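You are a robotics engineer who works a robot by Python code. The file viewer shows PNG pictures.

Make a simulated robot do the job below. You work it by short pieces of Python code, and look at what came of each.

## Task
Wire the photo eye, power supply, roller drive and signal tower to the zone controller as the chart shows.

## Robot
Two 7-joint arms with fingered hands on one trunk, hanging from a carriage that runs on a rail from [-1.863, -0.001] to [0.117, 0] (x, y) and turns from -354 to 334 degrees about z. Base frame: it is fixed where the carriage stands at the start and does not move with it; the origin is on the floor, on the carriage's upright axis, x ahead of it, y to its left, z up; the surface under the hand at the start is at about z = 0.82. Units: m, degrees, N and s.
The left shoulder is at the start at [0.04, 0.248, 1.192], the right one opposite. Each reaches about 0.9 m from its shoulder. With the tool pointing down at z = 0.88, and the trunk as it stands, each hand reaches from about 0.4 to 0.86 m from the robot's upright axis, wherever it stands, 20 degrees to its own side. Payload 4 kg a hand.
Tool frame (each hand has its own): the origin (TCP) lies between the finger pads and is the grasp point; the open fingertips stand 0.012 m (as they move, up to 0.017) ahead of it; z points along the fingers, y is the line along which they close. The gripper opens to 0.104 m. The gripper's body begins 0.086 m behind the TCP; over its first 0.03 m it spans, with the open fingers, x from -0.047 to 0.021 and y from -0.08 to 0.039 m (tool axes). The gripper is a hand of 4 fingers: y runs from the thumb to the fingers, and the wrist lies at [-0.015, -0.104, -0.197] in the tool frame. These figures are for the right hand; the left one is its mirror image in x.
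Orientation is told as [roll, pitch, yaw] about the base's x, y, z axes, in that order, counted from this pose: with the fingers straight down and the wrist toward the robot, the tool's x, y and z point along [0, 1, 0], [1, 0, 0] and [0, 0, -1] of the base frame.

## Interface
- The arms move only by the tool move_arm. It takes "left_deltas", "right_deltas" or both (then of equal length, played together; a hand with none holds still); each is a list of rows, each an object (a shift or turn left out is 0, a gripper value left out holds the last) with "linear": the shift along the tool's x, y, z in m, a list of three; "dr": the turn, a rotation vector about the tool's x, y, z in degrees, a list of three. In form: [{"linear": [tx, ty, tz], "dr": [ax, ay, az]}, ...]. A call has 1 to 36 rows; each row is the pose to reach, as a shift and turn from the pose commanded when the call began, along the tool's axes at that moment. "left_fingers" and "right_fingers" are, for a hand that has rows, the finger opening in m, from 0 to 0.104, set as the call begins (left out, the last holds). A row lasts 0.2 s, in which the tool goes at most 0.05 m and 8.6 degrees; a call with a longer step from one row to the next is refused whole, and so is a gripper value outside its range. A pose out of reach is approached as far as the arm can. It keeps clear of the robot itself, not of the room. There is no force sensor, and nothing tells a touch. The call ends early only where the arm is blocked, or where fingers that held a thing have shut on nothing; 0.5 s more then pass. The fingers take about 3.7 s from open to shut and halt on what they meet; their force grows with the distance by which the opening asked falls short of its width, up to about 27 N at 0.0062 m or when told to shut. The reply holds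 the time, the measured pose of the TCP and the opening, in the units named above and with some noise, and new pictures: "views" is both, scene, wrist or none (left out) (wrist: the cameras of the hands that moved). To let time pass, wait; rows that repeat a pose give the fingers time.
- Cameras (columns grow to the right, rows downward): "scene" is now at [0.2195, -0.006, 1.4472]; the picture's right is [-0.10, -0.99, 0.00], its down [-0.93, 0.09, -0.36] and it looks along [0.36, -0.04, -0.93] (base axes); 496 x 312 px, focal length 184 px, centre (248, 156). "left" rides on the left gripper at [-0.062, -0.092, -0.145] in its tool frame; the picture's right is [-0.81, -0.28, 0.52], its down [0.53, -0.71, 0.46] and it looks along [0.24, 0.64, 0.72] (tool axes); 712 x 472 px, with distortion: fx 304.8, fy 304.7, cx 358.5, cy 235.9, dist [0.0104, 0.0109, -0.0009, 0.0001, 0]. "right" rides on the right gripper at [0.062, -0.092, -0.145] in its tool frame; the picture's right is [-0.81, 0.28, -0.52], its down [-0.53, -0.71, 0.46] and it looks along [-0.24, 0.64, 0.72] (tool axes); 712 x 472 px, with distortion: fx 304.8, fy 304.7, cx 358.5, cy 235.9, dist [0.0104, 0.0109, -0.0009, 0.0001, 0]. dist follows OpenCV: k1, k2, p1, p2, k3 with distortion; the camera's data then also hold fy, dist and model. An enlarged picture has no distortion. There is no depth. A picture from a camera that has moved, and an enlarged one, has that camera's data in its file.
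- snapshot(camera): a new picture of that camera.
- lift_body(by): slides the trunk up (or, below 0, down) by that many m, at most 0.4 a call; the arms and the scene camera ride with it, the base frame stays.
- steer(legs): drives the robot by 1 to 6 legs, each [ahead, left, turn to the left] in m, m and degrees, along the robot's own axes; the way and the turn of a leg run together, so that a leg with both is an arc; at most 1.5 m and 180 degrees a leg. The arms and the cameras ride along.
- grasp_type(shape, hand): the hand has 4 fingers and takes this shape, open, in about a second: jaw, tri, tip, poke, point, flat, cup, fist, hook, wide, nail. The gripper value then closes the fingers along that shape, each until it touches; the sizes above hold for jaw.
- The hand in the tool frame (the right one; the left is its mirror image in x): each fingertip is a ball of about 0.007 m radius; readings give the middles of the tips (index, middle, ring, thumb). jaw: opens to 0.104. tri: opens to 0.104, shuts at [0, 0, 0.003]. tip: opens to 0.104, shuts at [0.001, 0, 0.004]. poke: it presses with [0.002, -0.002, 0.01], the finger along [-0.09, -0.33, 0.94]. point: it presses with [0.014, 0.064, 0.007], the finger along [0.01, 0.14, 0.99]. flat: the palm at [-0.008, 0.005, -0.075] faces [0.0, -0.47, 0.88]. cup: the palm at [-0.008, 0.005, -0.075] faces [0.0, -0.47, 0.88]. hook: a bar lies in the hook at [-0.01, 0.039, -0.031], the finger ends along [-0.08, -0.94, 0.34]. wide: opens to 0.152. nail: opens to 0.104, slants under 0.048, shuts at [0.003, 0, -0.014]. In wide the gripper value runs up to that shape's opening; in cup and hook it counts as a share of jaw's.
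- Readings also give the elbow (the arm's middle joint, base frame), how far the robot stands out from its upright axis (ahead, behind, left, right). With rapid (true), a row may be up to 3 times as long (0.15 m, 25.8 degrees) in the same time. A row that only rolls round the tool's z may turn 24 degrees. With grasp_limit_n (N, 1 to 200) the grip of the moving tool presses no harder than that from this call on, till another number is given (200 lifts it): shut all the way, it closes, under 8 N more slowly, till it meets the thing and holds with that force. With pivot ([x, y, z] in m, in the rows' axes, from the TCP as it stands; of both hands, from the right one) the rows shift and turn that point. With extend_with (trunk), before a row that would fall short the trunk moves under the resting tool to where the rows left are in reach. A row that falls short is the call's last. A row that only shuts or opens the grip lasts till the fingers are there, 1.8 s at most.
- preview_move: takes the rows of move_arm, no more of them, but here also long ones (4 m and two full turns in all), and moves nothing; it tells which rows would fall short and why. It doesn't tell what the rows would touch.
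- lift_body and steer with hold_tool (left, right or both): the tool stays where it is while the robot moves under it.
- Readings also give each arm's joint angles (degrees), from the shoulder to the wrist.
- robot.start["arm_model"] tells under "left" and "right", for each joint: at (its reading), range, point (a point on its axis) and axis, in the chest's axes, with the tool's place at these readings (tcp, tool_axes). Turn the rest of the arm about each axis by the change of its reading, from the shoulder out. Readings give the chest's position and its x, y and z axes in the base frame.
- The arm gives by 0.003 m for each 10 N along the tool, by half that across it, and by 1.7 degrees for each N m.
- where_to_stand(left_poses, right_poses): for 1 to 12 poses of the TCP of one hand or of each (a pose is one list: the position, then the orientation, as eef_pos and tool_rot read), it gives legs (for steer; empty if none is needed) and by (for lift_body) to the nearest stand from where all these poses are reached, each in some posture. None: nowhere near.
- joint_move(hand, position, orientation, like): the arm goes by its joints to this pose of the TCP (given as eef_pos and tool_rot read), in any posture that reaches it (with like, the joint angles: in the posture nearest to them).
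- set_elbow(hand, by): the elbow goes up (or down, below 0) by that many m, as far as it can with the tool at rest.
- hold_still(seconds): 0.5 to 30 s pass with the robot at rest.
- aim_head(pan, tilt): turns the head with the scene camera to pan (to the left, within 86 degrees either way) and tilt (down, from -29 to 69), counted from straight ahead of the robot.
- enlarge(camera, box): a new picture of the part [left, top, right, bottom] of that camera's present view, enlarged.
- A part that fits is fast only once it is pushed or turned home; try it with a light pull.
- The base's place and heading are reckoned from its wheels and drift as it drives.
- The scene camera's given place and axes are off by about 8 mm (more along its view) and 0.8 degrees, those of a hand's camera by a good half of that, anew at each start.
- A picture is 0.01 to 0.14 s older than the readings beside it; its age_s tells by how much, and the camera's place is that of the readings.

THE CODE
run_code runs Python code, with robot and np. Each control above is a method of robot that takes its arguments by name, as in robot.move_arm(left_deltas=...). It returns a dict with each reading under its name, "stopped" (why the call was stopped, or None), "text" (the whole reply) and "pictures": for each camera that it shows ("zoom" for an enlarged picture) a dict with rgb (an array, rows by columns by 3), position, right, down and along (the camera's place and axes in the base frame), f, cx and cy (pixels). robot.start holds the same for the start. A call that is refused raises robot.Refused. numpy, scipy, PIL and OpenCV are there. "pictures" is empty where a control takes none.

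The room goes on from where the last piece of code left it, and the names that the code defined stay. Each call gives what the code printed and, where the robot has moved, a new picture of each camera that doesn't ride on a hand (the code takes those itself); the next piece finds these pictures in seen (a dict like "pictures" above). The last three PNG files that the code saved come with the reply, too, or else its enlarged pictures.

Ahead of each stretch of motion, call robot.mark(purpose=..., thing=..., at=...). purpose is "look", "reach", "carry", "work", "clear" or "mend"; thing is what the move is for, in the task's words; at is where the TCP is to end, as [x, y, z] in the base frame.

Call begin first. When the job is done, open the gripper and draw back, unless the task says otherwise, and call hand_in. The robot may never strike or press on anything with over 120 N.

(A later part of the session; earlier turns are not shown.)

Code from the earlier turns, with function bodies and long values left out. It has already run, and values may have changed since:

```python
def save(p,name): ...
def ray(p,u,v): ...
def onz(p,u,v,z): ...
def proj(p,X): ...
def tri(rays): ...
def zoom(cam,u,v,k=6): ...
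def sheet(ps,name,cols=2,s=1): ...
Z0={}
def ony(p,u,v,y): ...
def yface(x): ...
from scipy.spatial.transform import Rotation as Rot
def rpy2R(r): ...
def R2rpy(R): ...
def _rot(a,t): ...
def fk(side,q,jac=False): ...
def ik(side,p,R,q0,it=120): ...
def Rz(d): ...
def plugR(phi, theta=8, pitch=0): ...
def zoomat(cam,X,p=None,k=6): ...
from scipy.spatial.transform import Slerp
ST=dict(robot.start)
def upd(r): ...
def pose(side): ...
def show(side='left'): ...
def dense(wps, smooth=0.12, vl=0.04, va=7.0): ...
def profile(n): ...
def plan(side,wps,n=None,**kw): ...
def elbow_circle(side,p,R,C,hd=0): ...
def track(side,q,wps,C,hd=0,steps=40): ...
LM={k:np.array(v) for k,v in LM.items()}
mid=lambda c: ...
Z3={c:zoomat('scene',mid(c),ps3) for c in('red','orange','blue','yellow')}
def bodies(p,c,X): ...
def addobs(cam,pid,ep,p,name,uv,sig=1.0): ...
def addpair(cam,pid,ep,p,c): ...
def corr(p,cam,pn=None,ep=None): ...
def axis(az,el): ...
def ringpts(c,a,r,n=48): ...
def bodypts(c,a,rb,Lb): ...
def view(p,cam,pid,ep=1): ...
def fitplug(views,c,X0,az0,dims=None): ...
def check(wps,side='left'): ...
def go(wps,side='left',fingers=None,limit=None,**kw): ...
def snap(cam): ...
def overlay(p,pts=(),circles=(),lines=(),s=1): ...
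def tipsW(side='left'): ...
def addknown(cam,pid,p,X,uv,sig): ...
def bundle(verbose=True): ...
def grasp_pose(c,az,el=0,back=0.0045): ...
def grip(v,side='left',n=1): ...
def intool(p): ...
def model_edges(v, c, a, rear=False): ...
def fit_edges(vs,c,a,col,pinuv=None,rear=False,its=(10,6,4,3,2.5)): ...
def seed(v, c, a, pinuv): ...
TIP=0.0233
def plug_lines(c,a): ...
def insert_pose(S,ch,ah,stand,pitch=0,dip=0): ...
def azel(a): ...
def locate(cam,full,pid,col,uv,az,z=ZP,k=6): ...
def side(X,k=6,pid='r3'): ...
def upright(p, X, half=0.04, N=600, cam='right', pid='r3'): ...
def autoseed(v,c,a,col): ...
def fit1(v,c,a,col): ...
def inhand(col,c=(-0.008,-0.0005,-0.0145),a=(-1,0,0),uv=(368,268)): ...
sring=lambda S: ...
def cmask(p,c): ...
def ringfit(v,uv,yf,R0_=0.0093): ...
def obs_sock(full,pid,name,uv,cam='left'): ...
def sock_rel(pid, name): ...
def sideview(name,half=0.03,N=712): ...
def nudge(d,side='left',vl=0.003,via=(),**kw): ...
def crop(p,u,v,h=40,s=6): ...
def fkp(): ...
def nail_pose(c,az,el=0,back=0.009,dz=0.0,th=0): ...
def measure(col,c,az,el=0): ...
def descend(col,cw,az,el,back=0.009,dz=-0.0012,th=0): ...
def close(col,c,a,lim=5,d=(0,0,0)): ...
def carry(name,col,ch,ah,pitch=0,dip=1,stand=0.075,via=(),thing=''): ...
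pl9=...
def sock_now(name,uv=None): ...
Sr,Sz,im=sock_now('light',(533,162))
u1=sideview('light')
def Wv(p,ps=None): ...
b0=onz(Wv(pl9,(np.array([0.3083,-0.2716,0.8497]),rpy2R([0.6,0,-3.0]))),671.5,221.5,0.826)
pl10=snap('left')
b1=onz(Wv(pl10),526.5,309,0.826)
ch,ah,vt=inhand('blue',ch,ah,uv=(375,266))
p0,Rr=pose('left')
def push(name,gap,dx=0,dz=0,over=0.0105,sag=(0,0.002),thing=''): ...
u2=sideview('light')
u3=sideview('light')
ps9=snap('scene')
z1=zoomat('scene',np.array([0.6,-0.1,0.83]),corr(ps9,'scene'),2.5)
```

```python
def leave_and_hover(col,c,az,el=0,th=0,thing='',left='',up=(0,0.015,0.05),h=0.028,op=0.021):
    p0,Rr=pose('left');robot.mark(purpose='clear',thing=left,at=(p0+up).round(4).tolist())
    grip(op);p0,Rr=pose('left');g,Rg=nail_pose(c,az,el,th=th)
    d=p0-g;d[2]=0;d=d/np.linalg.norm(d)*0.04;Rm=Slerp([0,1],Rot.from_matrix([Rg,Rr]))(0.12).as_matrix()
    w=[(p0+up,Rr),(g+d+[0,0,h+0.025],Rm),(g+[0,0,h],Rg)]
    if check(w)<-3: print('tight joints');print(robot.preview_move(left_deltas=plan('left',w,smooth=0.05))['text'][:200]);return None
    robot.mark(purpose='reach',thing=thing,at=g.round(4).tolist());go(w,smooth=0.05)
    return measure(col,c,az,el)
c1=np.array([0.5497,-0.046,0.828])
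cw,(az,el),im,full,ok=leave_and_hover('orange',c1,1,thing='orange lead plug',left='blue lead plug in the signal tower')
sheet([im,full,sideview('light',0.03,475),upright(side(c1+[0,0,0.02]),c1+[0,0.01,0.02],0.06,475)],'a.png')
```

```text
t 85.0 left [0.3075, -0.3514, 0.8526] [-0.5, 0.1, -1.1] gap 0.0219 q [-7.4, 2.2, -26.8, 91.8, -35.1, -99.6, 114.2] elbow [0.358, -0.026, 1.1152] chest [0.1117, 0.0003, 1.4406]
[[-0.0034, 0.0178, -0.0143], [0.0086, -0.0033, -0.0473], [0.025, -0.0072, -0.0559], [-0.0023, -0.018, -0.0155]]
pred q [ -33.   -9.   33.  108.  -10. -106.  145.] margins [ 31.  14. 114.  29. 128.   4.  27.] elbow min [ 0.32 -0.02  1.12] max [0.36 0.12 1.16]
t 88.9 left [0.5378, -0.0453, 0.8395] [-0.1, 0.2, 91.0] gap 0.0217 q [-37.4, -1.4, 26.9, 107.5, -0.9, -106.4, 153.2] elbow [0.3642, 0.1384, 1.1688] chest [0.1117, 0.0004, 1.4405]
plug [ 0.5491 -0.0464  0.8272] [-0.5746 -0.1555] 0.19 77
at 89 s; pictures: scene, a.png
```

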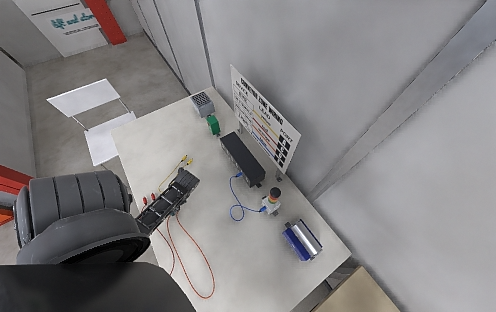

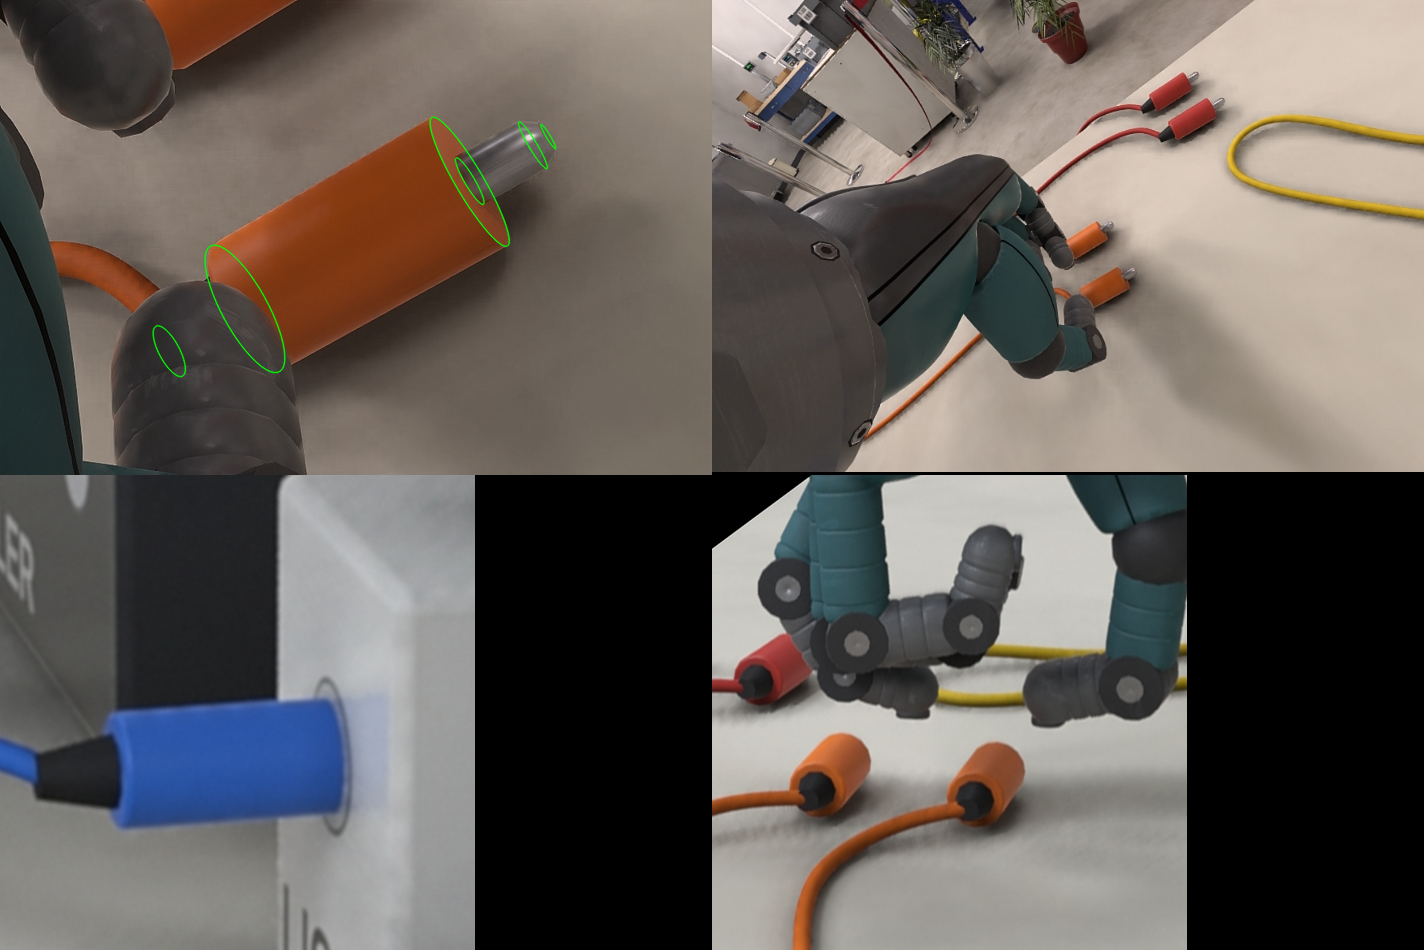

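```python
def descend_pair(col,cw,az,el=0,back=0.009,dz=-0.0008,th=0):
    g,Rg=nail_pose(cw,az,el,back,dz,th);s=Rg[:,1];up=np.array([0,0,1.]);p0,Rr=pose('left')
    dr=np.degrees(Rot.from_matrix(Rr.T@Rg).as_rotvec());rows=[]
    path=[(-1.5,22,.5),(-3.2,14,1),(-3.5,8.5,1),(-3.5,6,1),(-2,5.2,1),(1,5,1),(4,4.6,1),(4,3.5,1),(2,1.5,1),(0,0.3,1),(-0.5,0,1)]
    for a,b,f in path: rows.append(dict(linear=(Rr.T@(g+s*a*1e-3+up*b*1e-3-p0)).round(5).tolist(),dr=(dr*f).round(3).tolist()))
    upd(robot.move_arm(left_deltas=rows));show();print(g)
    return inhand(col,[-0.0022-back,-0.001,-0.015],[-np.cos(np.radians(th)),0,np.sin(np.radians(th))],uv=(375,266))
ch,ah,vt=descend_pair('orange',cw,az)
sheet([overlay(vt,lines=plug_lines(ch,ah)),snap('left'),upright(side(c1+[0,0,0.02]),c1+[0,0.01,0.01],0.05,712)],'a.png')
```

```text
t 91.1 left [0.5388, -0.0454, 0.8123] [-0.1, 0.2, 89.7] gap 0.0218 q [-35.5, -1.0, 26.0, 101.9, -2.1, -102.4, 152.9] elbow [0.3674, 0.1302, 1.1631] chest [0.1117, 0.0003, 1.4405]
[ 0.5379 -0.0451  0.8119]
in hand [-10.5884  -0.1399 -14.8628] [-0.9999 -0.0133  0.0037] 0.05 79 tip [-33.8862  -0.4492 -14.7777]
at 91 s; pictures: scene, a.png
```

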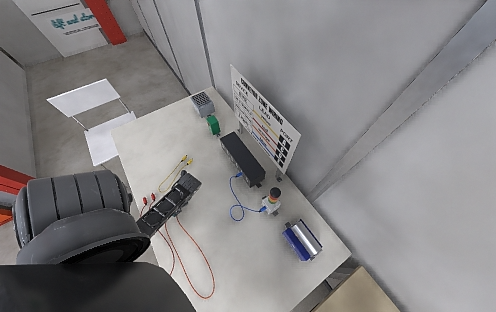

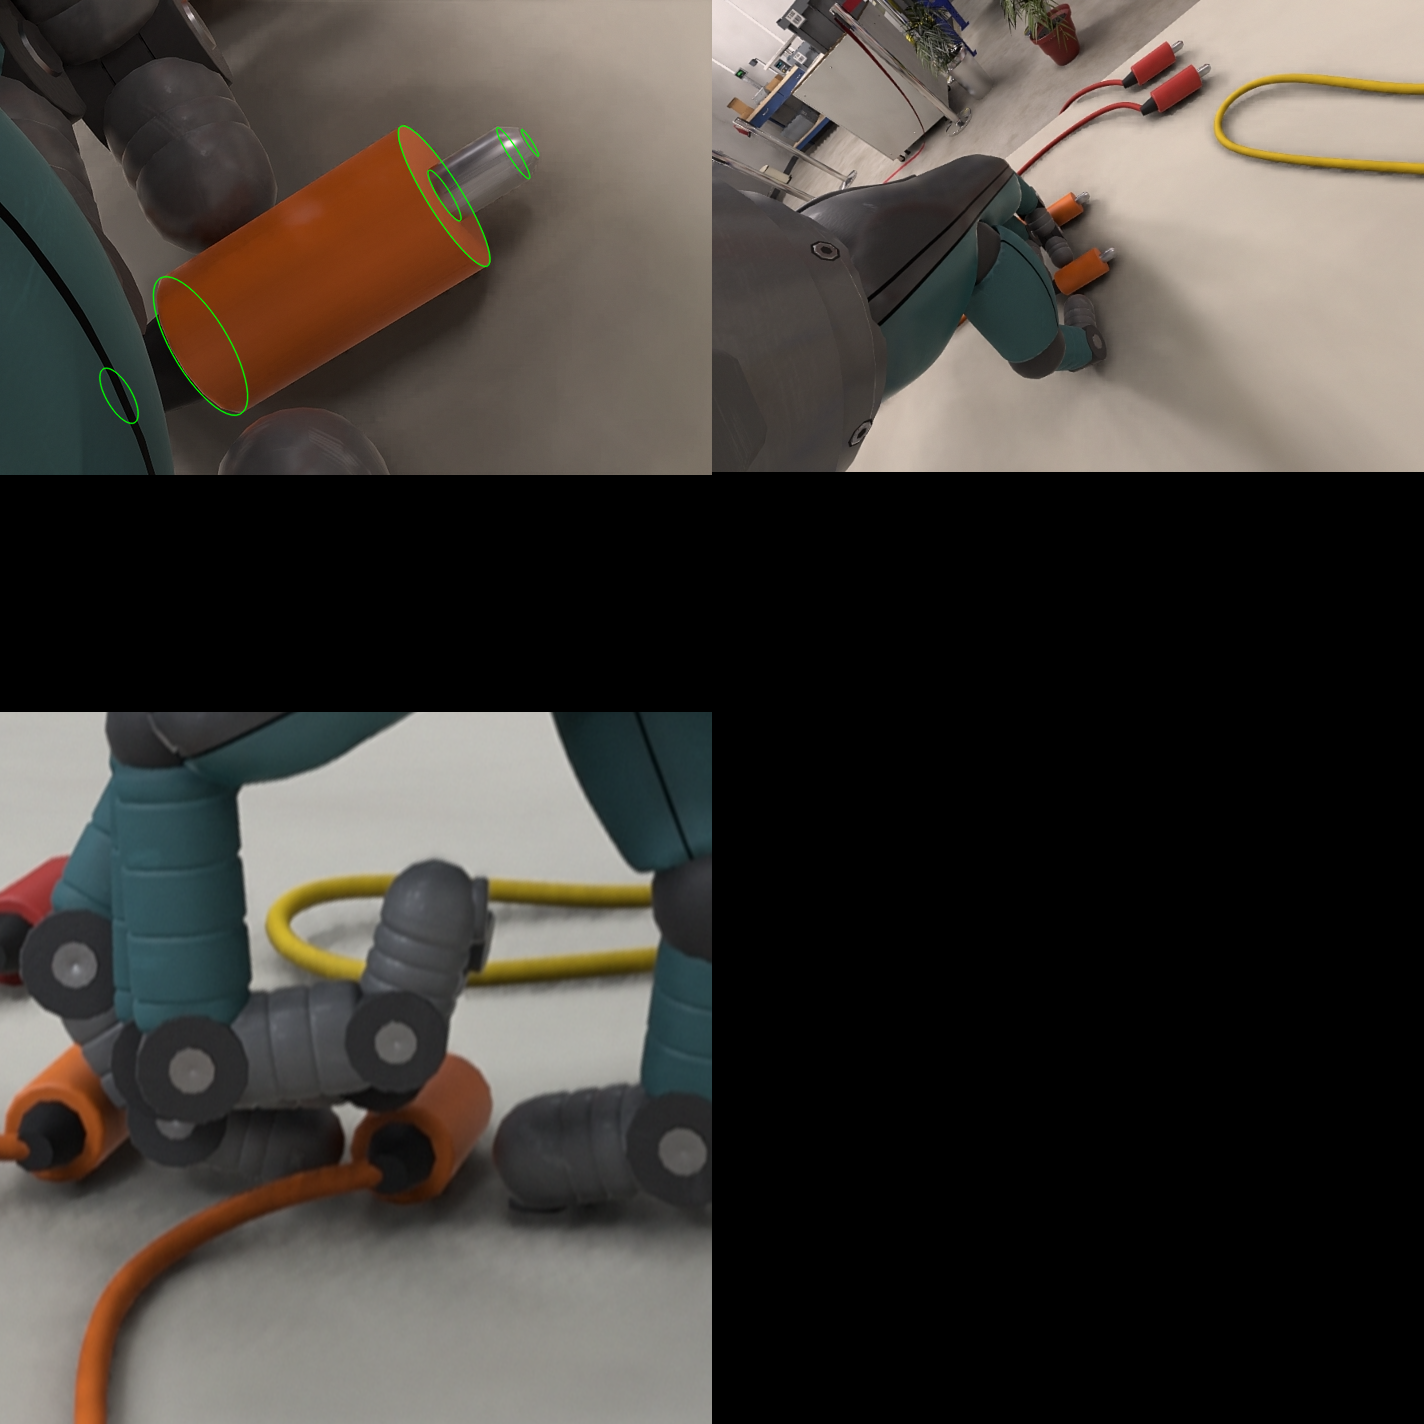

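```python
ch,ah,vt=close('orange',ch,ah);ims=[overlay(vt,lines=plug_lines(ch,ah))]
def carry(name,col,ch,ah,pitch=0,dip=1,stand=0.075,via=(),thing='',lift=0.055):
    p0,Rr=pose('left');pi,Ri=insert_pose(LM[name]+[-0.002,0,0],ch,ah,stand,pitch,dip)
    w=[(p0+[0,0,lift],Rr)]+list(via)+[(pi+[0,0.025,0.015],Ri),(pi,Ri)];check(w)
    t=robot.preview_move(left_deltas=plan('left',w,smooth=0.05,vl=0.03))['text']
    if not t.startswith('every row'): print(t);raise Exception('not in reach')
    robot.mark(purpose='carry',thing=thing,at=(pi-[0,stand+0.009,0]).round(4).tolist())
    r=go(w,smooth=0.05,vl=0.03);print(ST['left_fingertips'])
    return inhand(col,ch,ah,uv=(375,266))
good=lambda:abs(ch[2]+0.015)<0.002 and abs(ah[0])>0.99 and 0.009<ST['left_finger_gap']<0.013
if good():
    ch,ah,vt=carry('roller','orange',ch,ah,pitch=-8,thing='orange lead plug to the roller drive');ims.append(overlay(vt,lines=plug_lines(ch,ah)))
    pf=snap('left');psf=pose('left');ims+=[pf,snap('right')]
sheet(ims,'a.png')
```

```text
t 92.5 left [0.5386, -0.0457, 0.8122] [-0.1, 0.2, 89.7] gap 0.0116 q [-35.4, -1.0, 25.9, 101.9, -2.2, -102.4, 152.9] elbow [0.3655, 0.1255, 1.1599] chest [0.1117, 0.0003, 1.4405]
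[[-0.0035, 0.012, -0.0147], [0.01, -0.0043, -0.0536], [0.0252, -0.0068, -0.0606], [-0.0032, -0.0141, -0.0152]]
in hand [-11.0682  -2.815  -15.6423] [-0.9996 -0.0275  0.0086] 0.18 74 tip [-34.3585  -3.4561 -15.4413]
pred q [  -9.  -10.  -43.   83.  -34. -105.  133.] margins [ 25.  13. 103.  26. 129.   4.  19.] elbow min [ 0.28 -0.01  1.13] max [0.37 0.15 1.18]
t 97.2 left [0.1144, -0.268, 0.8493] [0.8, 8.0, 1.4] gap 0.0104 q [1.7, -1.3, -57.1, 83.5, -14.7, -110.3, 145.3] elbow [0.3304, -0.0628, 1.1184] chest [0.1117, 0.0004, 1.441]
[[-0.0025, 0.0118, -0.0141], [0.0093, -0.0027, -0.057], [0.0245, -0.0049, -0.0638], [-0.0027, -0.0144, -0.0151]]
in hand [-10.6515  -2.3868 -14.3525] [-0.9998 -0.0172  0.0095] 0.24 72 tip [-33.9469  -2.7887 -14.1317]
at 97 s; pictures: scene, a.png
```

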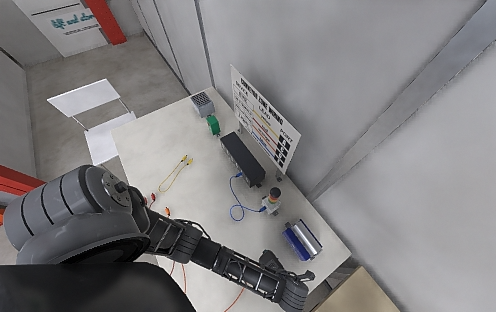

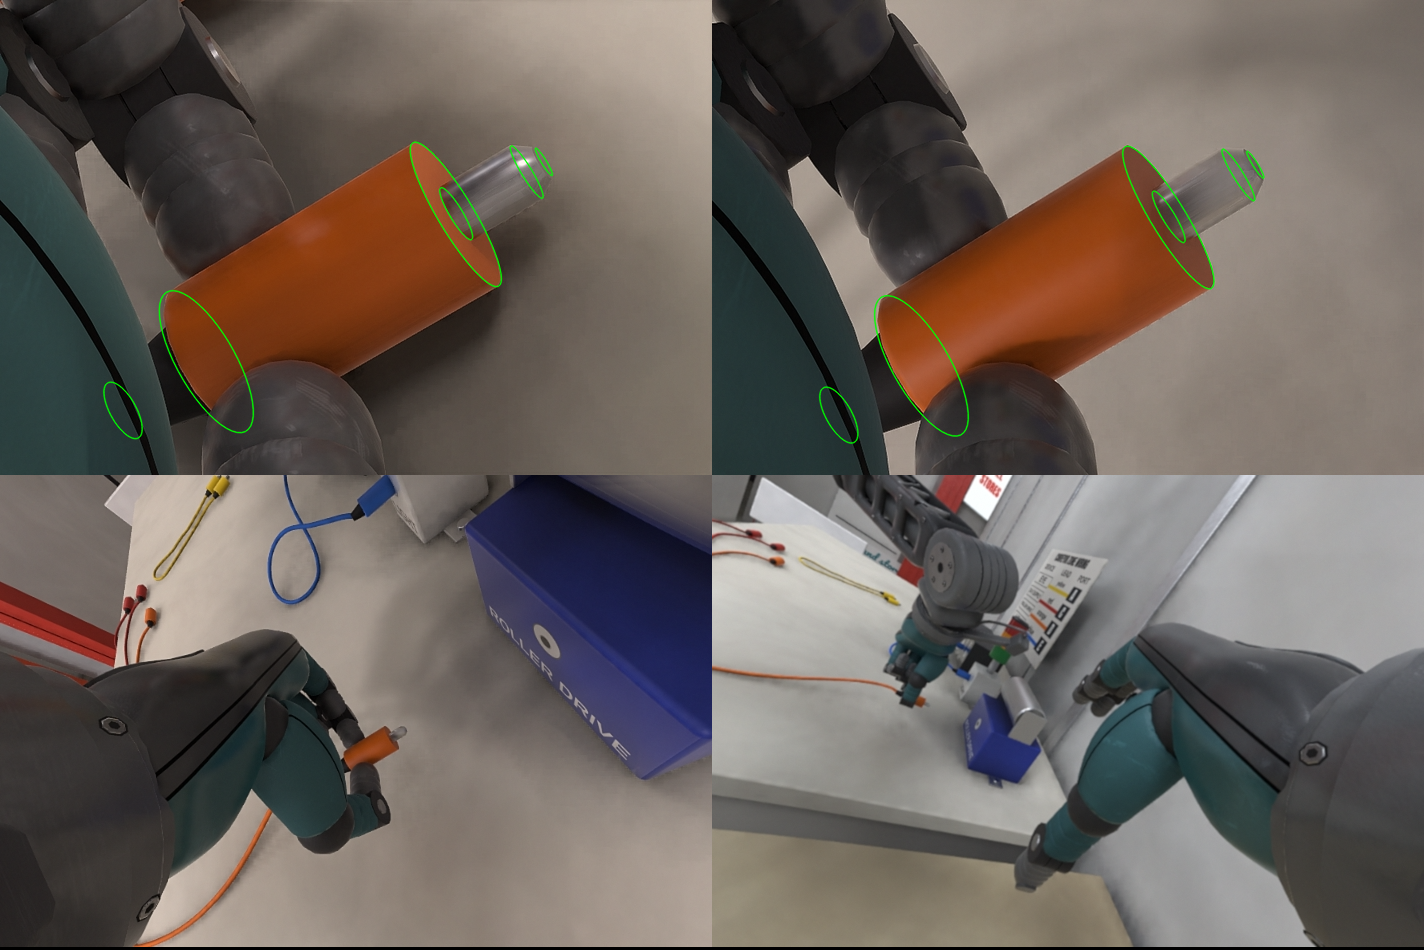

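```python
def near(name,uv,pitch=0,dip=1):
    Sr,Sz,im=sock_now(name,uv);f0=fkp();p0,_=pose('left')
    if np.linalg.norm(Sr-Sz)>0.005: sheet([im],'a.png');raise Exception('socket measures differ')
    S=0.2*Sr+0.8*Sz;pi,Ri=insert_pose(S,ch,ah,0.004,pitch,dip)
    w=[(pi+[0,0.03,0],Ri),(pi,Ri)];check(w);print('aim',pi,R2rpy(Ri));go(w,vl=0.018)
    p1,R1=pose('left');print('tip-socket by reading',(p1+R1@(ch+ah*TIP)-S)*1e3,'by joints',(p0+fkp()-f0+R1@(ch+ah*TIP)-S)*1e3)
    return S,im
S,im=near('roller',(546,165),-8)
u1=sideview('roller');pn=snap('left');sheet([u1,sideview('roller',0.08),im,pn],'a.png')
```

```text
socket by size [ 0.1138 -0.3797  0.8665] by height [ 0.1144 -0.3801  0.8654] map [ 0.1172 -0.3795  0.8654] fit 0.77
pred q [  11.   -5.  -53.   74.  -12. -107.  141.] margins [ 68.  18.  90.  60. 149.   5.  27.] elbow min [ 0.31 -0.11  1.12] max [ 0.33 -0.06  1.13]
aim [ 0.1144 -0.3419  0.8516] [0.6055 7.9756 1.1383]
t 98.8 left [0.1139, -0.3416, 0.8533] [0.9, 8.0, 1.5] gap 0.0104 q [15.2, -1.7, -59.8, 74.0, -2.6, -108.4, 146.6] elbow [0.3236, -0.1348, 1.1314] chest [0.1117, 0.0003, 1.441]
tip-socket by reading [-0.3496  4.222   1.543 ] by joints [1.548  3.3072 0.282 ]
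at 99 s; pictures: scene, a.png
```

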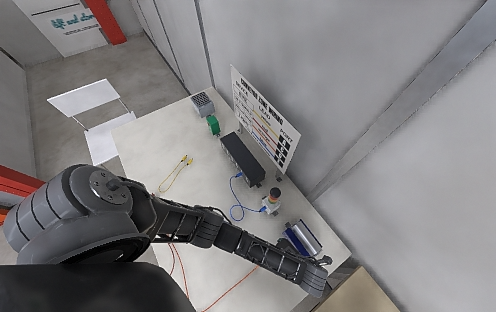

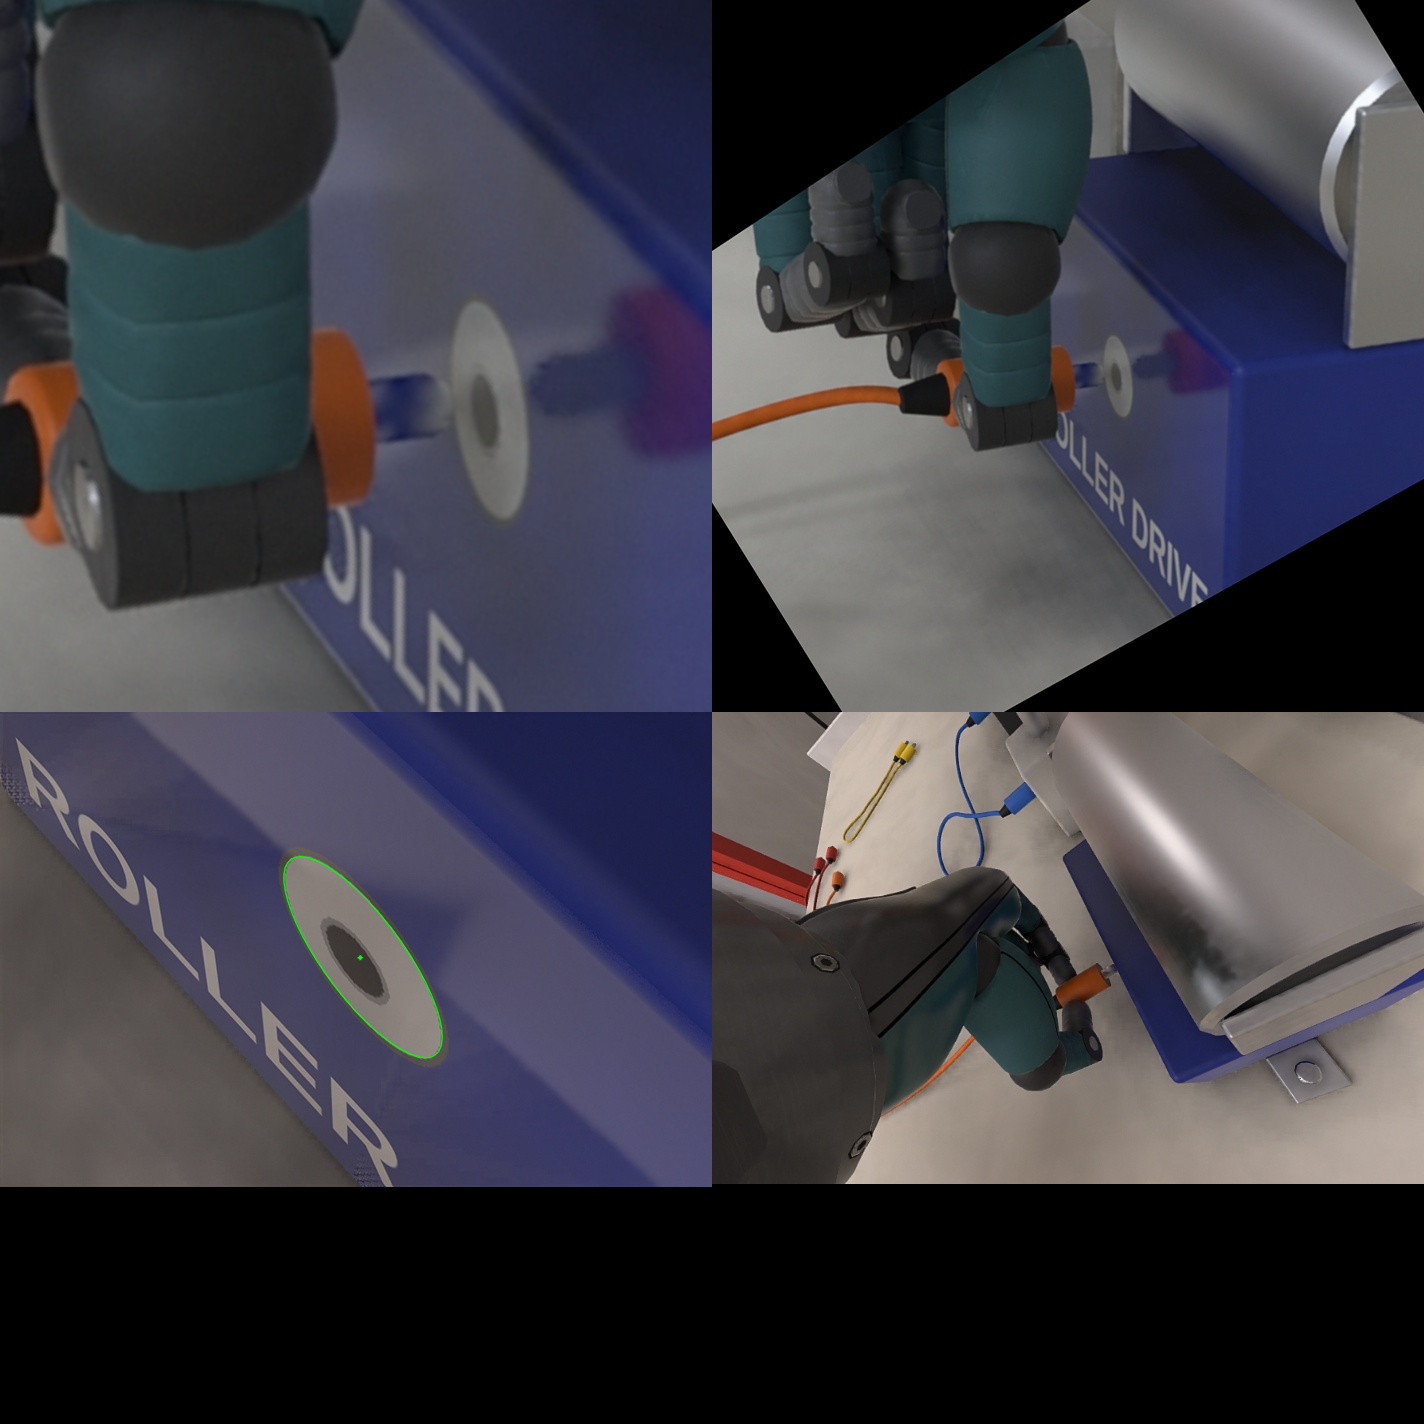

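```python
v=view(Z3['roller'],'scene','s3');bA=onz(v,704-496,653-624,0.826);print('far bolt',bA,bA[0]-LM['roller'][0])
b1=onz(Wv(pn),596.5,360,0.826);p0,Rr=pose('left');tip=p0+Rr@(ch+ah*TIP);ex=tip[0]-(b1[0]+bA[0]-LM['roller'][0]);print(b1,tip,'x error',ex)
if abs(ex)<0.002:
    dx=-(ex+0.0005)/2
    push('roller',0.0038,dx,-0.0013,sag=(0,0.001),thing='orange lead plug into the roller drive')
u2=sideview('roller');sheet([u1,u2,overlay(intool(zoom('left',375,266)),lines=plug_lines(ch,ah))],'a.png')
```

```text
far bolt [ 0.194  -0.4247  0.826 ] 0.07684607863450818
[ 0.0369 -0.4245  0.826 ] [ 0.1139 -0.3758  0.8672] x error 0.00020685884206390892
before [ 0.1149 -0.3417  0.8524] [0.1117, 0.0003, 1.441]
t 100.8 left [0.1142, -0.3579, 0.8503] [1.1, 7.9, 1.6] gap 0.0085 q [20.3, -1.4, -63.3, 70.2, 3.8, -106.9, 148.7] elbow [0.3254, -0.162, 1.1453] chest [0.1118, 0.002, 1.4422]
[[-0.003, 0.011, -0.0137], [0.0088, -0.0015, -0.0578], [0.0253, -0.0038, -0.0641], [0.0005, -0.012, -0.0158]] [ 0.1146 -0.3591  0.851 ]
at 101 s; pictures: scene, a.png
```

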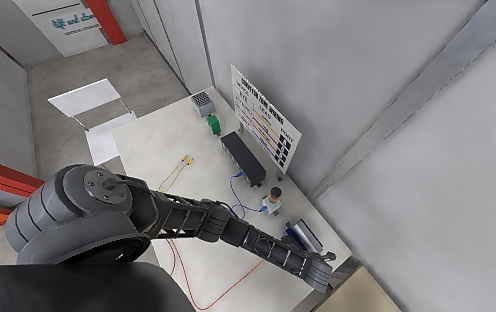

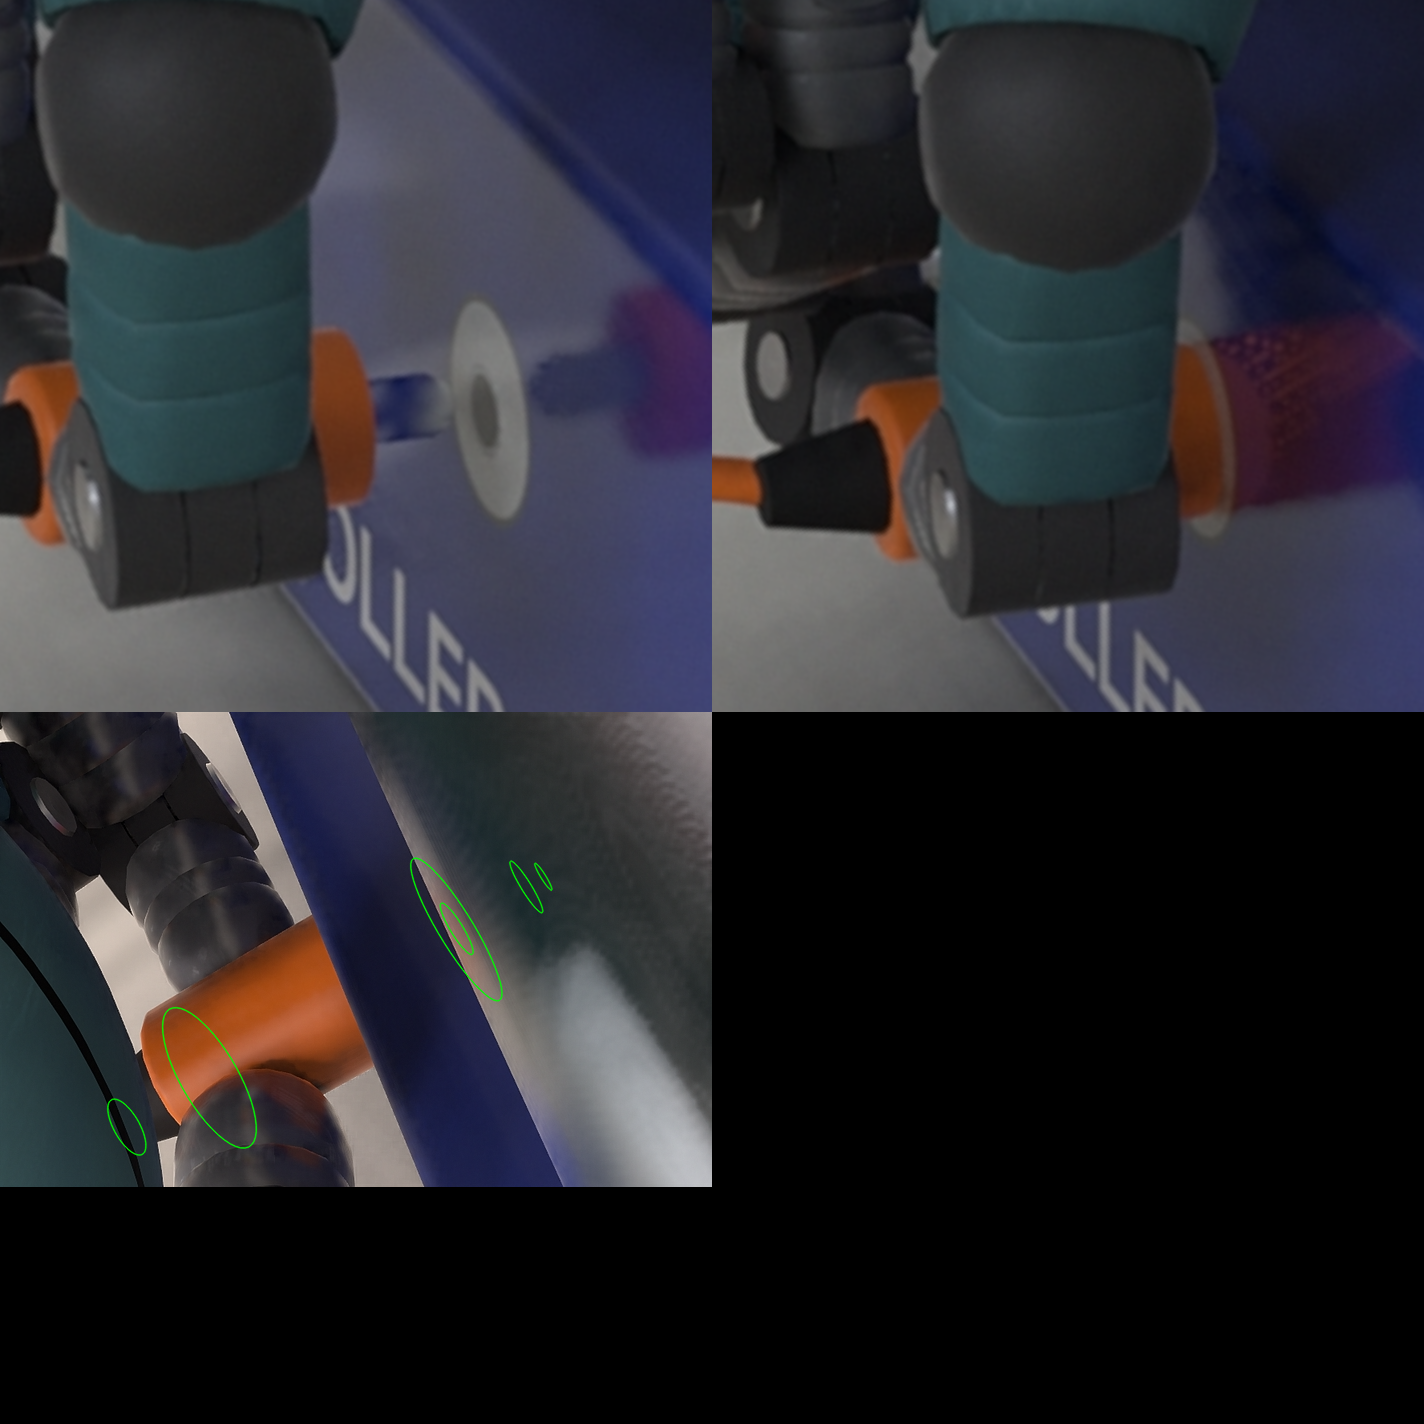

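```python
r=nudge([0,0.0125,-0.0012],vl=0.005);print(ST['left_fingertips'],fkp())
u3=sideview('roller');pf=snap('left')
uv=proj(corr(pf,'left'),[0.549,0.003,0.828])[0];print(uv)
v,c1,az=locate('left',pf,'x','orange',uv,-3,0.8275);print(c1,az)
sheet([u2,u3,v,pf],'a.png')
```

```text
t 102.0 left [0.1137, -0.3548, 0.8494] [0.7, 8.1, 1.4] gap 0.0084 q [19.5, -1.0, -63.5, 71.4, 3.2, -107.1, 149.0] elbow [0.3271, -0.1585, 1.1413] chest [0.111, -0.0014, 1.442]
[[-0.003, 0.011, -0.0137], [0.0088, -0.0015, -0.0578], [0.0256, -0.0039, -0.0667], [-0.0022, -0.0122, -0.0153]] [ 0.1143 -0.3539  0.8508]
[117.7166 172.7782]
[0.5497 0.0002 0.8275] 1.0417521390592084
at 102 s; pictures: scene, a.png
```

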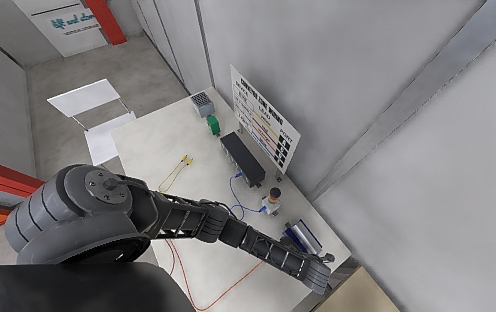

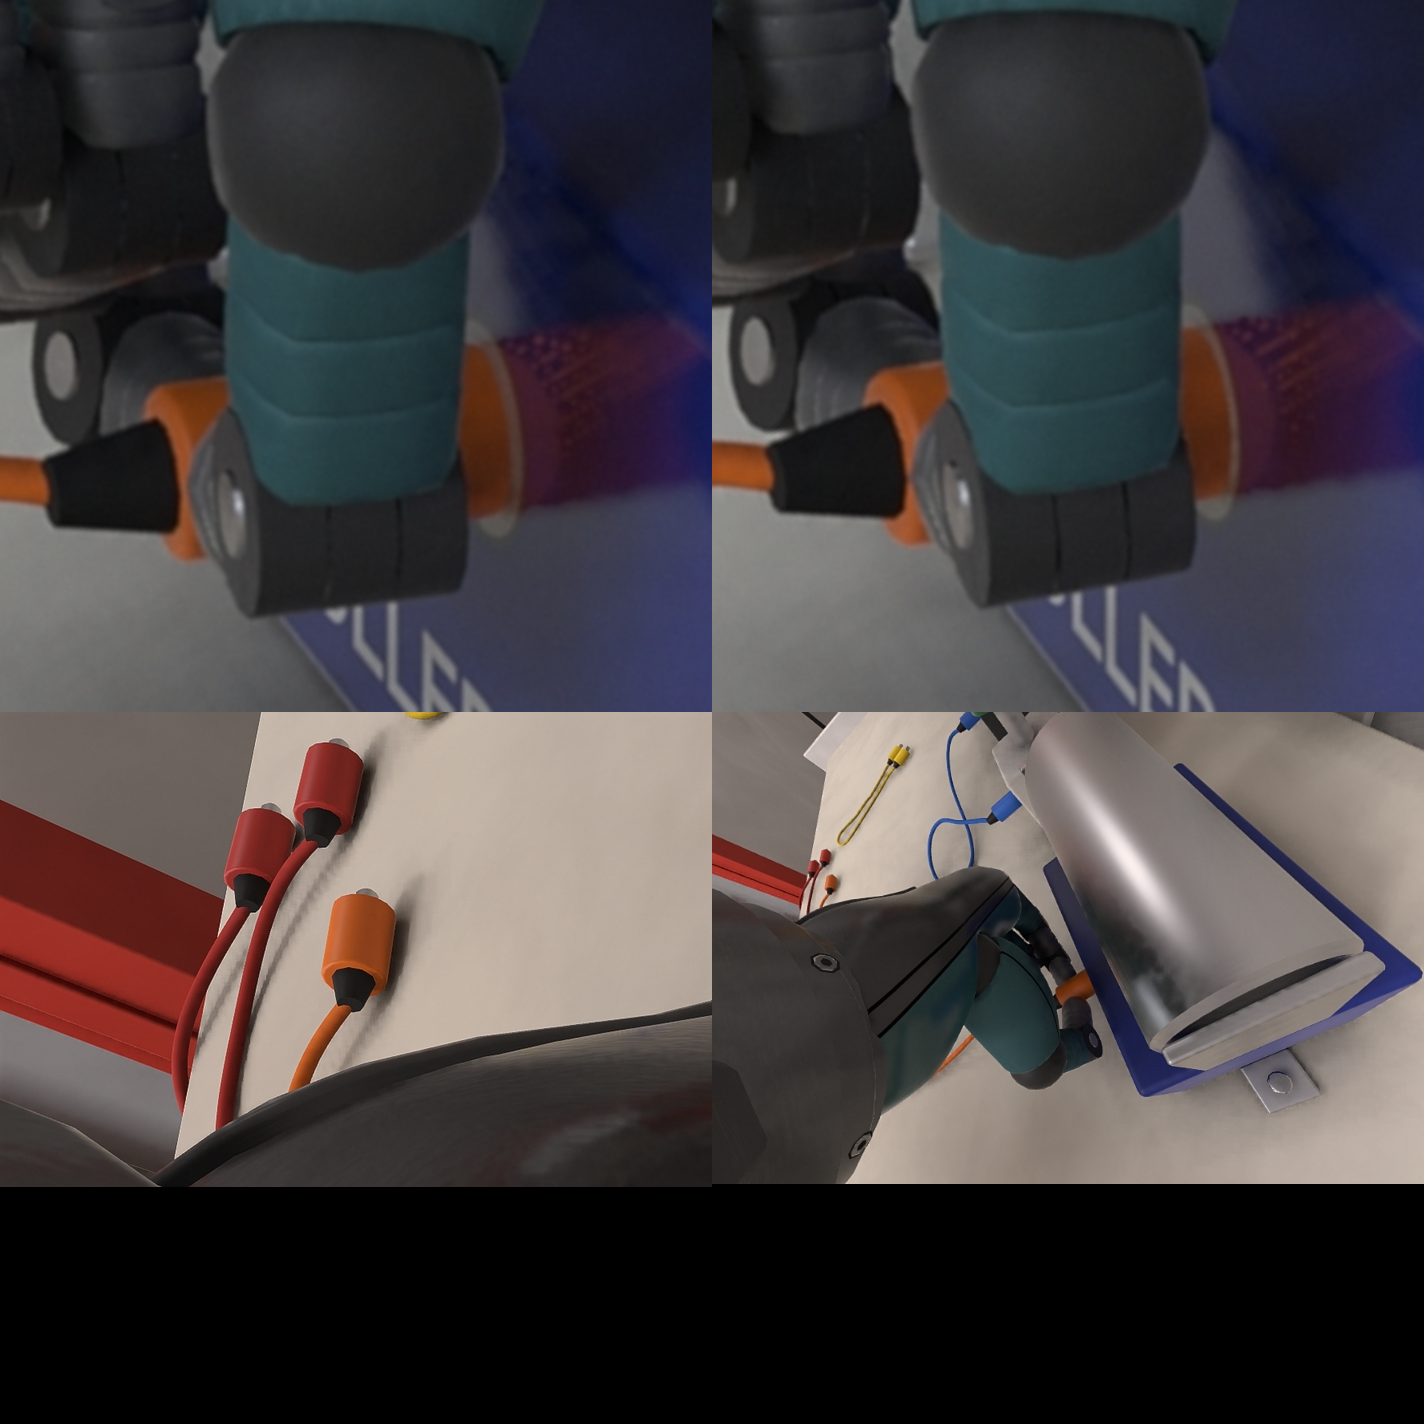

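```python
c1=np.array([0.5495,0.001,0.8275])
cw,(az,el),im,full,ok=leave_and_hover('orange',c1,-2,th=3,thing='orange lead, other plug',left='orange lead plug in the roller drive',op=0.024)
ims=[im,full]
if ok and abs(cw[2]-0.8275)<0.003 and abs(el)<3:
    ch,ah,vt=descend('orange',cw,az,0,dz=-0.0008,th=3);ims.append(overlay(vt,lines=plug_lines(ch,ah)))
sheet(ims+[sideview('roller',0.03,475)],'a.png')
```

```text
t 103.3 left [0.1148, -0.3534, 0.8513] [0.8, 8.0, 1.5] gap 0.0257 q [19.4, -1.0, -63.5, 71.5, 3.1, -107.2, 149.1] elbow [0.3288, -0.1581, 1.1413] chest [0.1109, -0.0012, 1.4421]
[[-0.0021, 0.0193, -0.0131], [0.0093, -0.0041, -0.0481], [0.0253, -0.0075, -0.0566], [-0.0017, -0.0201, -0.0156]]
pred q [-56.  37.   2. 110.  32. -90. 190.] margins [ 10.  22.  84.  24. 132.  -6. -18.] elbow min [ 0.33 -0.16  1.12] max [0.56 0.16 1.27]
tight joints
every row is in reach
left fingertips at the last pose, as now bent (base frame): [[0.542, 0.021, 0.854], [0.528, -0.002, 0.888], [0.512, -0.005, 0.895], [0.541, -0.019, 0.855]]
Traceback (most recent call last):
  File "code70", line 2, in <module>
    cw,(az,el),im,full,ok=leave_and_hover('orange',c1,-2,th=3,thing='orange lead, other plug',left='orange lead plug in the roller drive',op=0.024)
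    ^^^^^^^^^^^^^^^^^^^^^
TypeError: cannot unpack non-iterable NoneType object
at 103 s; pictures: scene
```

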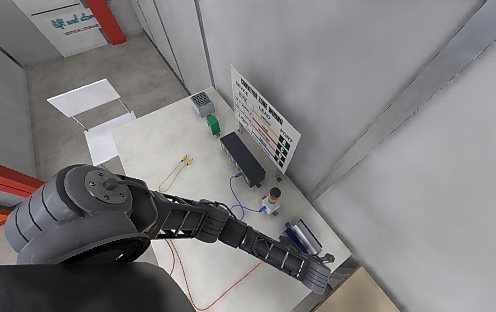

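```python
def hover(col,c,az,el=0,th=0,thing='',up=(0,0.015,0.05),h=0.028):
    p0,Rr=pose('left');g,Rg=nail_pose(c,az,el,th=th)
    d=p0-g;d[2]=0;d=d/np.linalg.norm(d)*0.04;Rm=Slerp([0,1],Rot.from_matrix([Rg,Rr]))(0.12).as_matrix()
    w=[(p0+up,Rr),(g+d+[0,0,h+0.025],Rm),(g+[0,0,h],Rg)];check(w)
    t=robot.preview_move(left_deltas=plan('left',w+[(g,Rg)],smooth=0.05))['text']
    if not t.startswith('every row'): print(t);raise Exception('not in reach')
    robot.mark(purpose='reach',thing=thing,at=g.round(4).tolist());r=go(w,smooth=0.05)
    if r['stopped']: raise Exception('stopped')
    return measure(col,c,az,el)
def release(thing,op=0.024):
    robot.mark(purpose='clear',thing=thing,at=(pose('left')[0]+[0,0.015,0.05]).round(4).tolist());grip(op)
cw,(az,el),im,full,ok=hover('orange',c1,-2,th=3,thing='orange lead, other plug')
ims=[im,full]
if ok and abs(cw[2]-0.8275)<0.003 and abs(el)<3:
    ch,ah,vt=descend('orange',cw,az,0,dz=-0.0008,th=3);ims.append(overlay(vt,lines=plug_lines(ch,ah)))
sheet(ims+[sideview('roller',0.03,475)],'a.png')
```

```text
pred q [-56.  37.   2. 110.  32. -90. 190.] margins [ 10.  22.  84.  24. 132.  -6. -18.] elbow min [ 0.33 -0.16  1.12] max [0.56 0.16 1.27]
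t 107.8 left [0.5406, 0.0012, 0.8398] [-3.0, 0.1, 88.0] gap 0.0251 q [-46.1, -0.6, 24.4, 110.2, -0.3, -99.8, 155.5] elbow [0.3683, 0.1773, 1.1958] chest [0.1109, -0.0012, 1.4415]
plug [0.5505 0.0038 0.8276] [-2.6225 -0.0918] 0.03 77
pred q [-45.  -0.  23. 105.  -1. -96. 156.] margins [ 20.  22. 123.  34. 163.  15.  16.] elbow min [0.37 0.17 1.19] max [0.37 0.18 1.2 ]
t 109.2 left [0.5399, 0.0048, 0.8129] [-2.9, 0.0, 87.2] gap 0.0255 q [-44.6, 0.2, 23.0, 104.6, -1.0, -95.8, 156.2] elbow [0.3723, 0.1682, 1.1913] chest [0.1109, -0.0011, 1.4424]
in hand [-11.6591  -1.8231 -15.6091] [-0.9984  0.0067  0.0565] 0.18 79 tip [-34.9213  -1.6677 -14.2917]
at 109 s; pictures: scene, a.png
```

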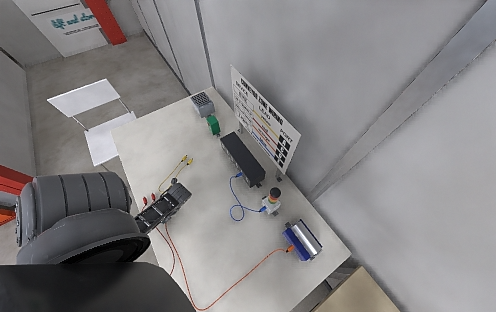

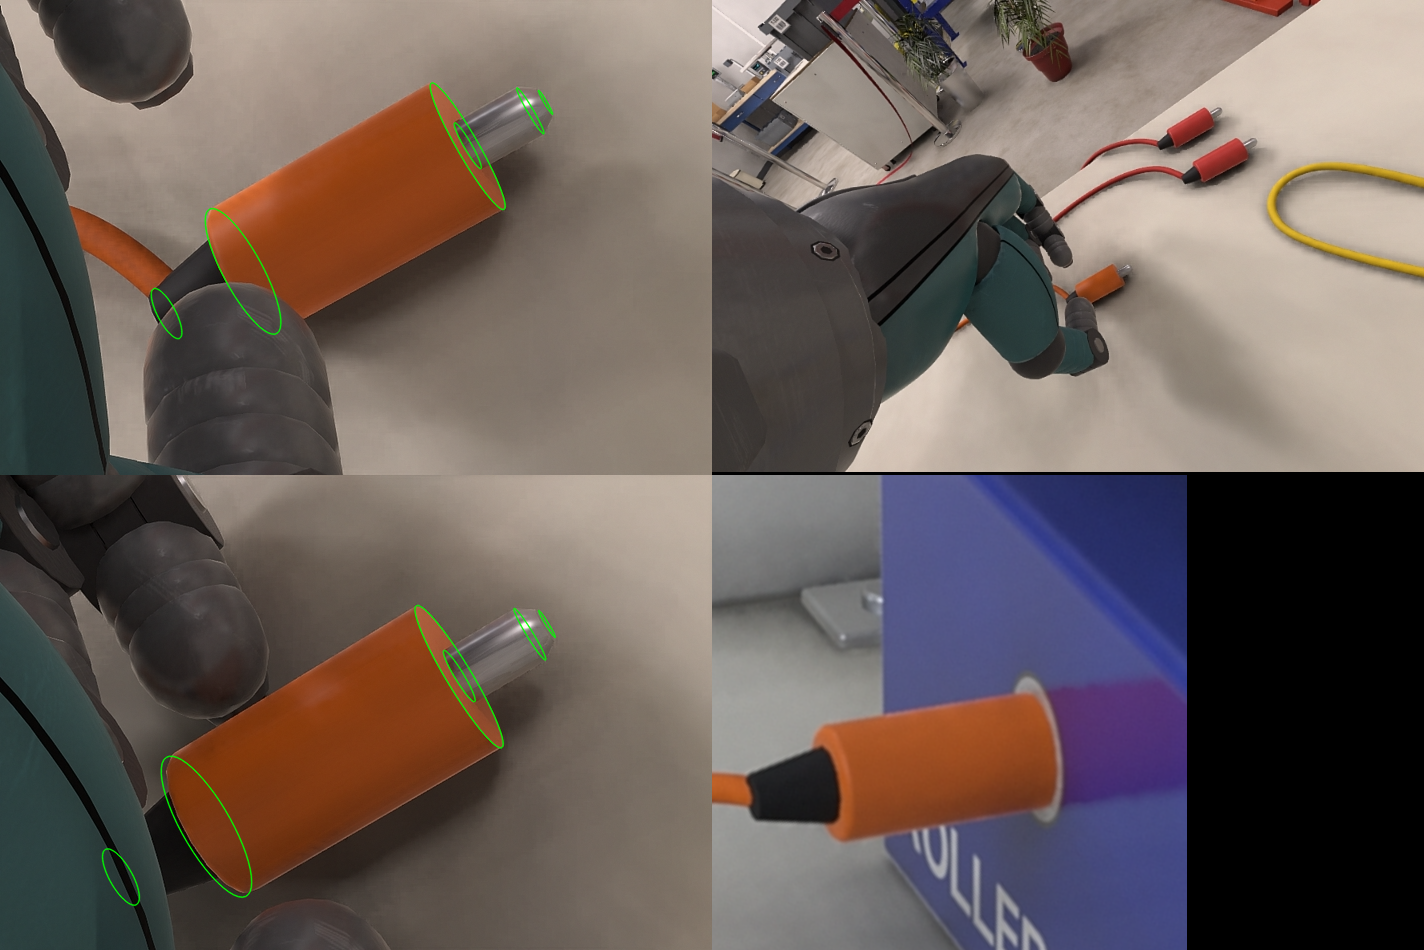

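```python
ch,ah,vt=close('orange',ch,ah);ims=[overlay(vt,lines=plug_lines(ch,ah))]
if good():
    ch,ah,vt=carry('D','orange',ch,ah,pitch=-22,thing='orange lead plug to port D');ims.append(overlay(vt,lines=plug_lines(ch,ah)))
    pf=snap('left');psf=pose('left');ims+=[overlay(corr(pf,'left'),pts=[LM['D']]),snap('right')]
sheet(ims,'a.png')
```

```text
t 110.7 left [0.5398, 0.0045, 0.8131] [-2.9, 0.0, 87.2] gap 0.0111 q [-44.6, 0.1, 23.0, 104.7, -1.0, -95.9, 156.2] elbow [0.3723, 0.1682, 1.1913] chest [0.1109, -0.0011, 1.4424]
[[-0.0033, 0.0124, -0.014], [0.0093, -0.0038, -0.0525], [0.0249, -0.0076, -0.061], [-0.0035, -0.0142, -0.0168]]
in hand [-12.1378  -2.7931 -15.774 ] [-0.9975  0.0226  0.0672] 0.04 73 tip [-35.3791  -2.267  -14.208 ]
pred q [-33.  33.   4. 106.  15. -72. 101.] margins [ 17.  23. 123.  26. 149.  14.  16.] elbow min [0.37 0.08 1.19] max [0.54 0.19 1.21]
t 114.8 left [0.5473, -0.2699, 0.8489] [-3.1, 22.0, -1.1] gap 0.0098 q [-32.9, 34.3, 3.2, 106.3, 15.8, -71.9, 101.7] elbow [0.5426, 0.0843, 1.1998] chest [0.1112, -0.0008, 1.4405]
[[-0.0025, 0.0107, -0.0134], [0.0086, -0.0025, -0.0576], [0.0246, -0.0053, -0.064], [-0.0026, -0.0134, -0.015]]
in hand [-11.8615  -1.8493 -13.1366] [-0.9985  0.0289  0.0462] 0.18 72 tip [-35.1269  -1.1757 -12.0604]
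at 115 s; pictures: scene, a.png
```

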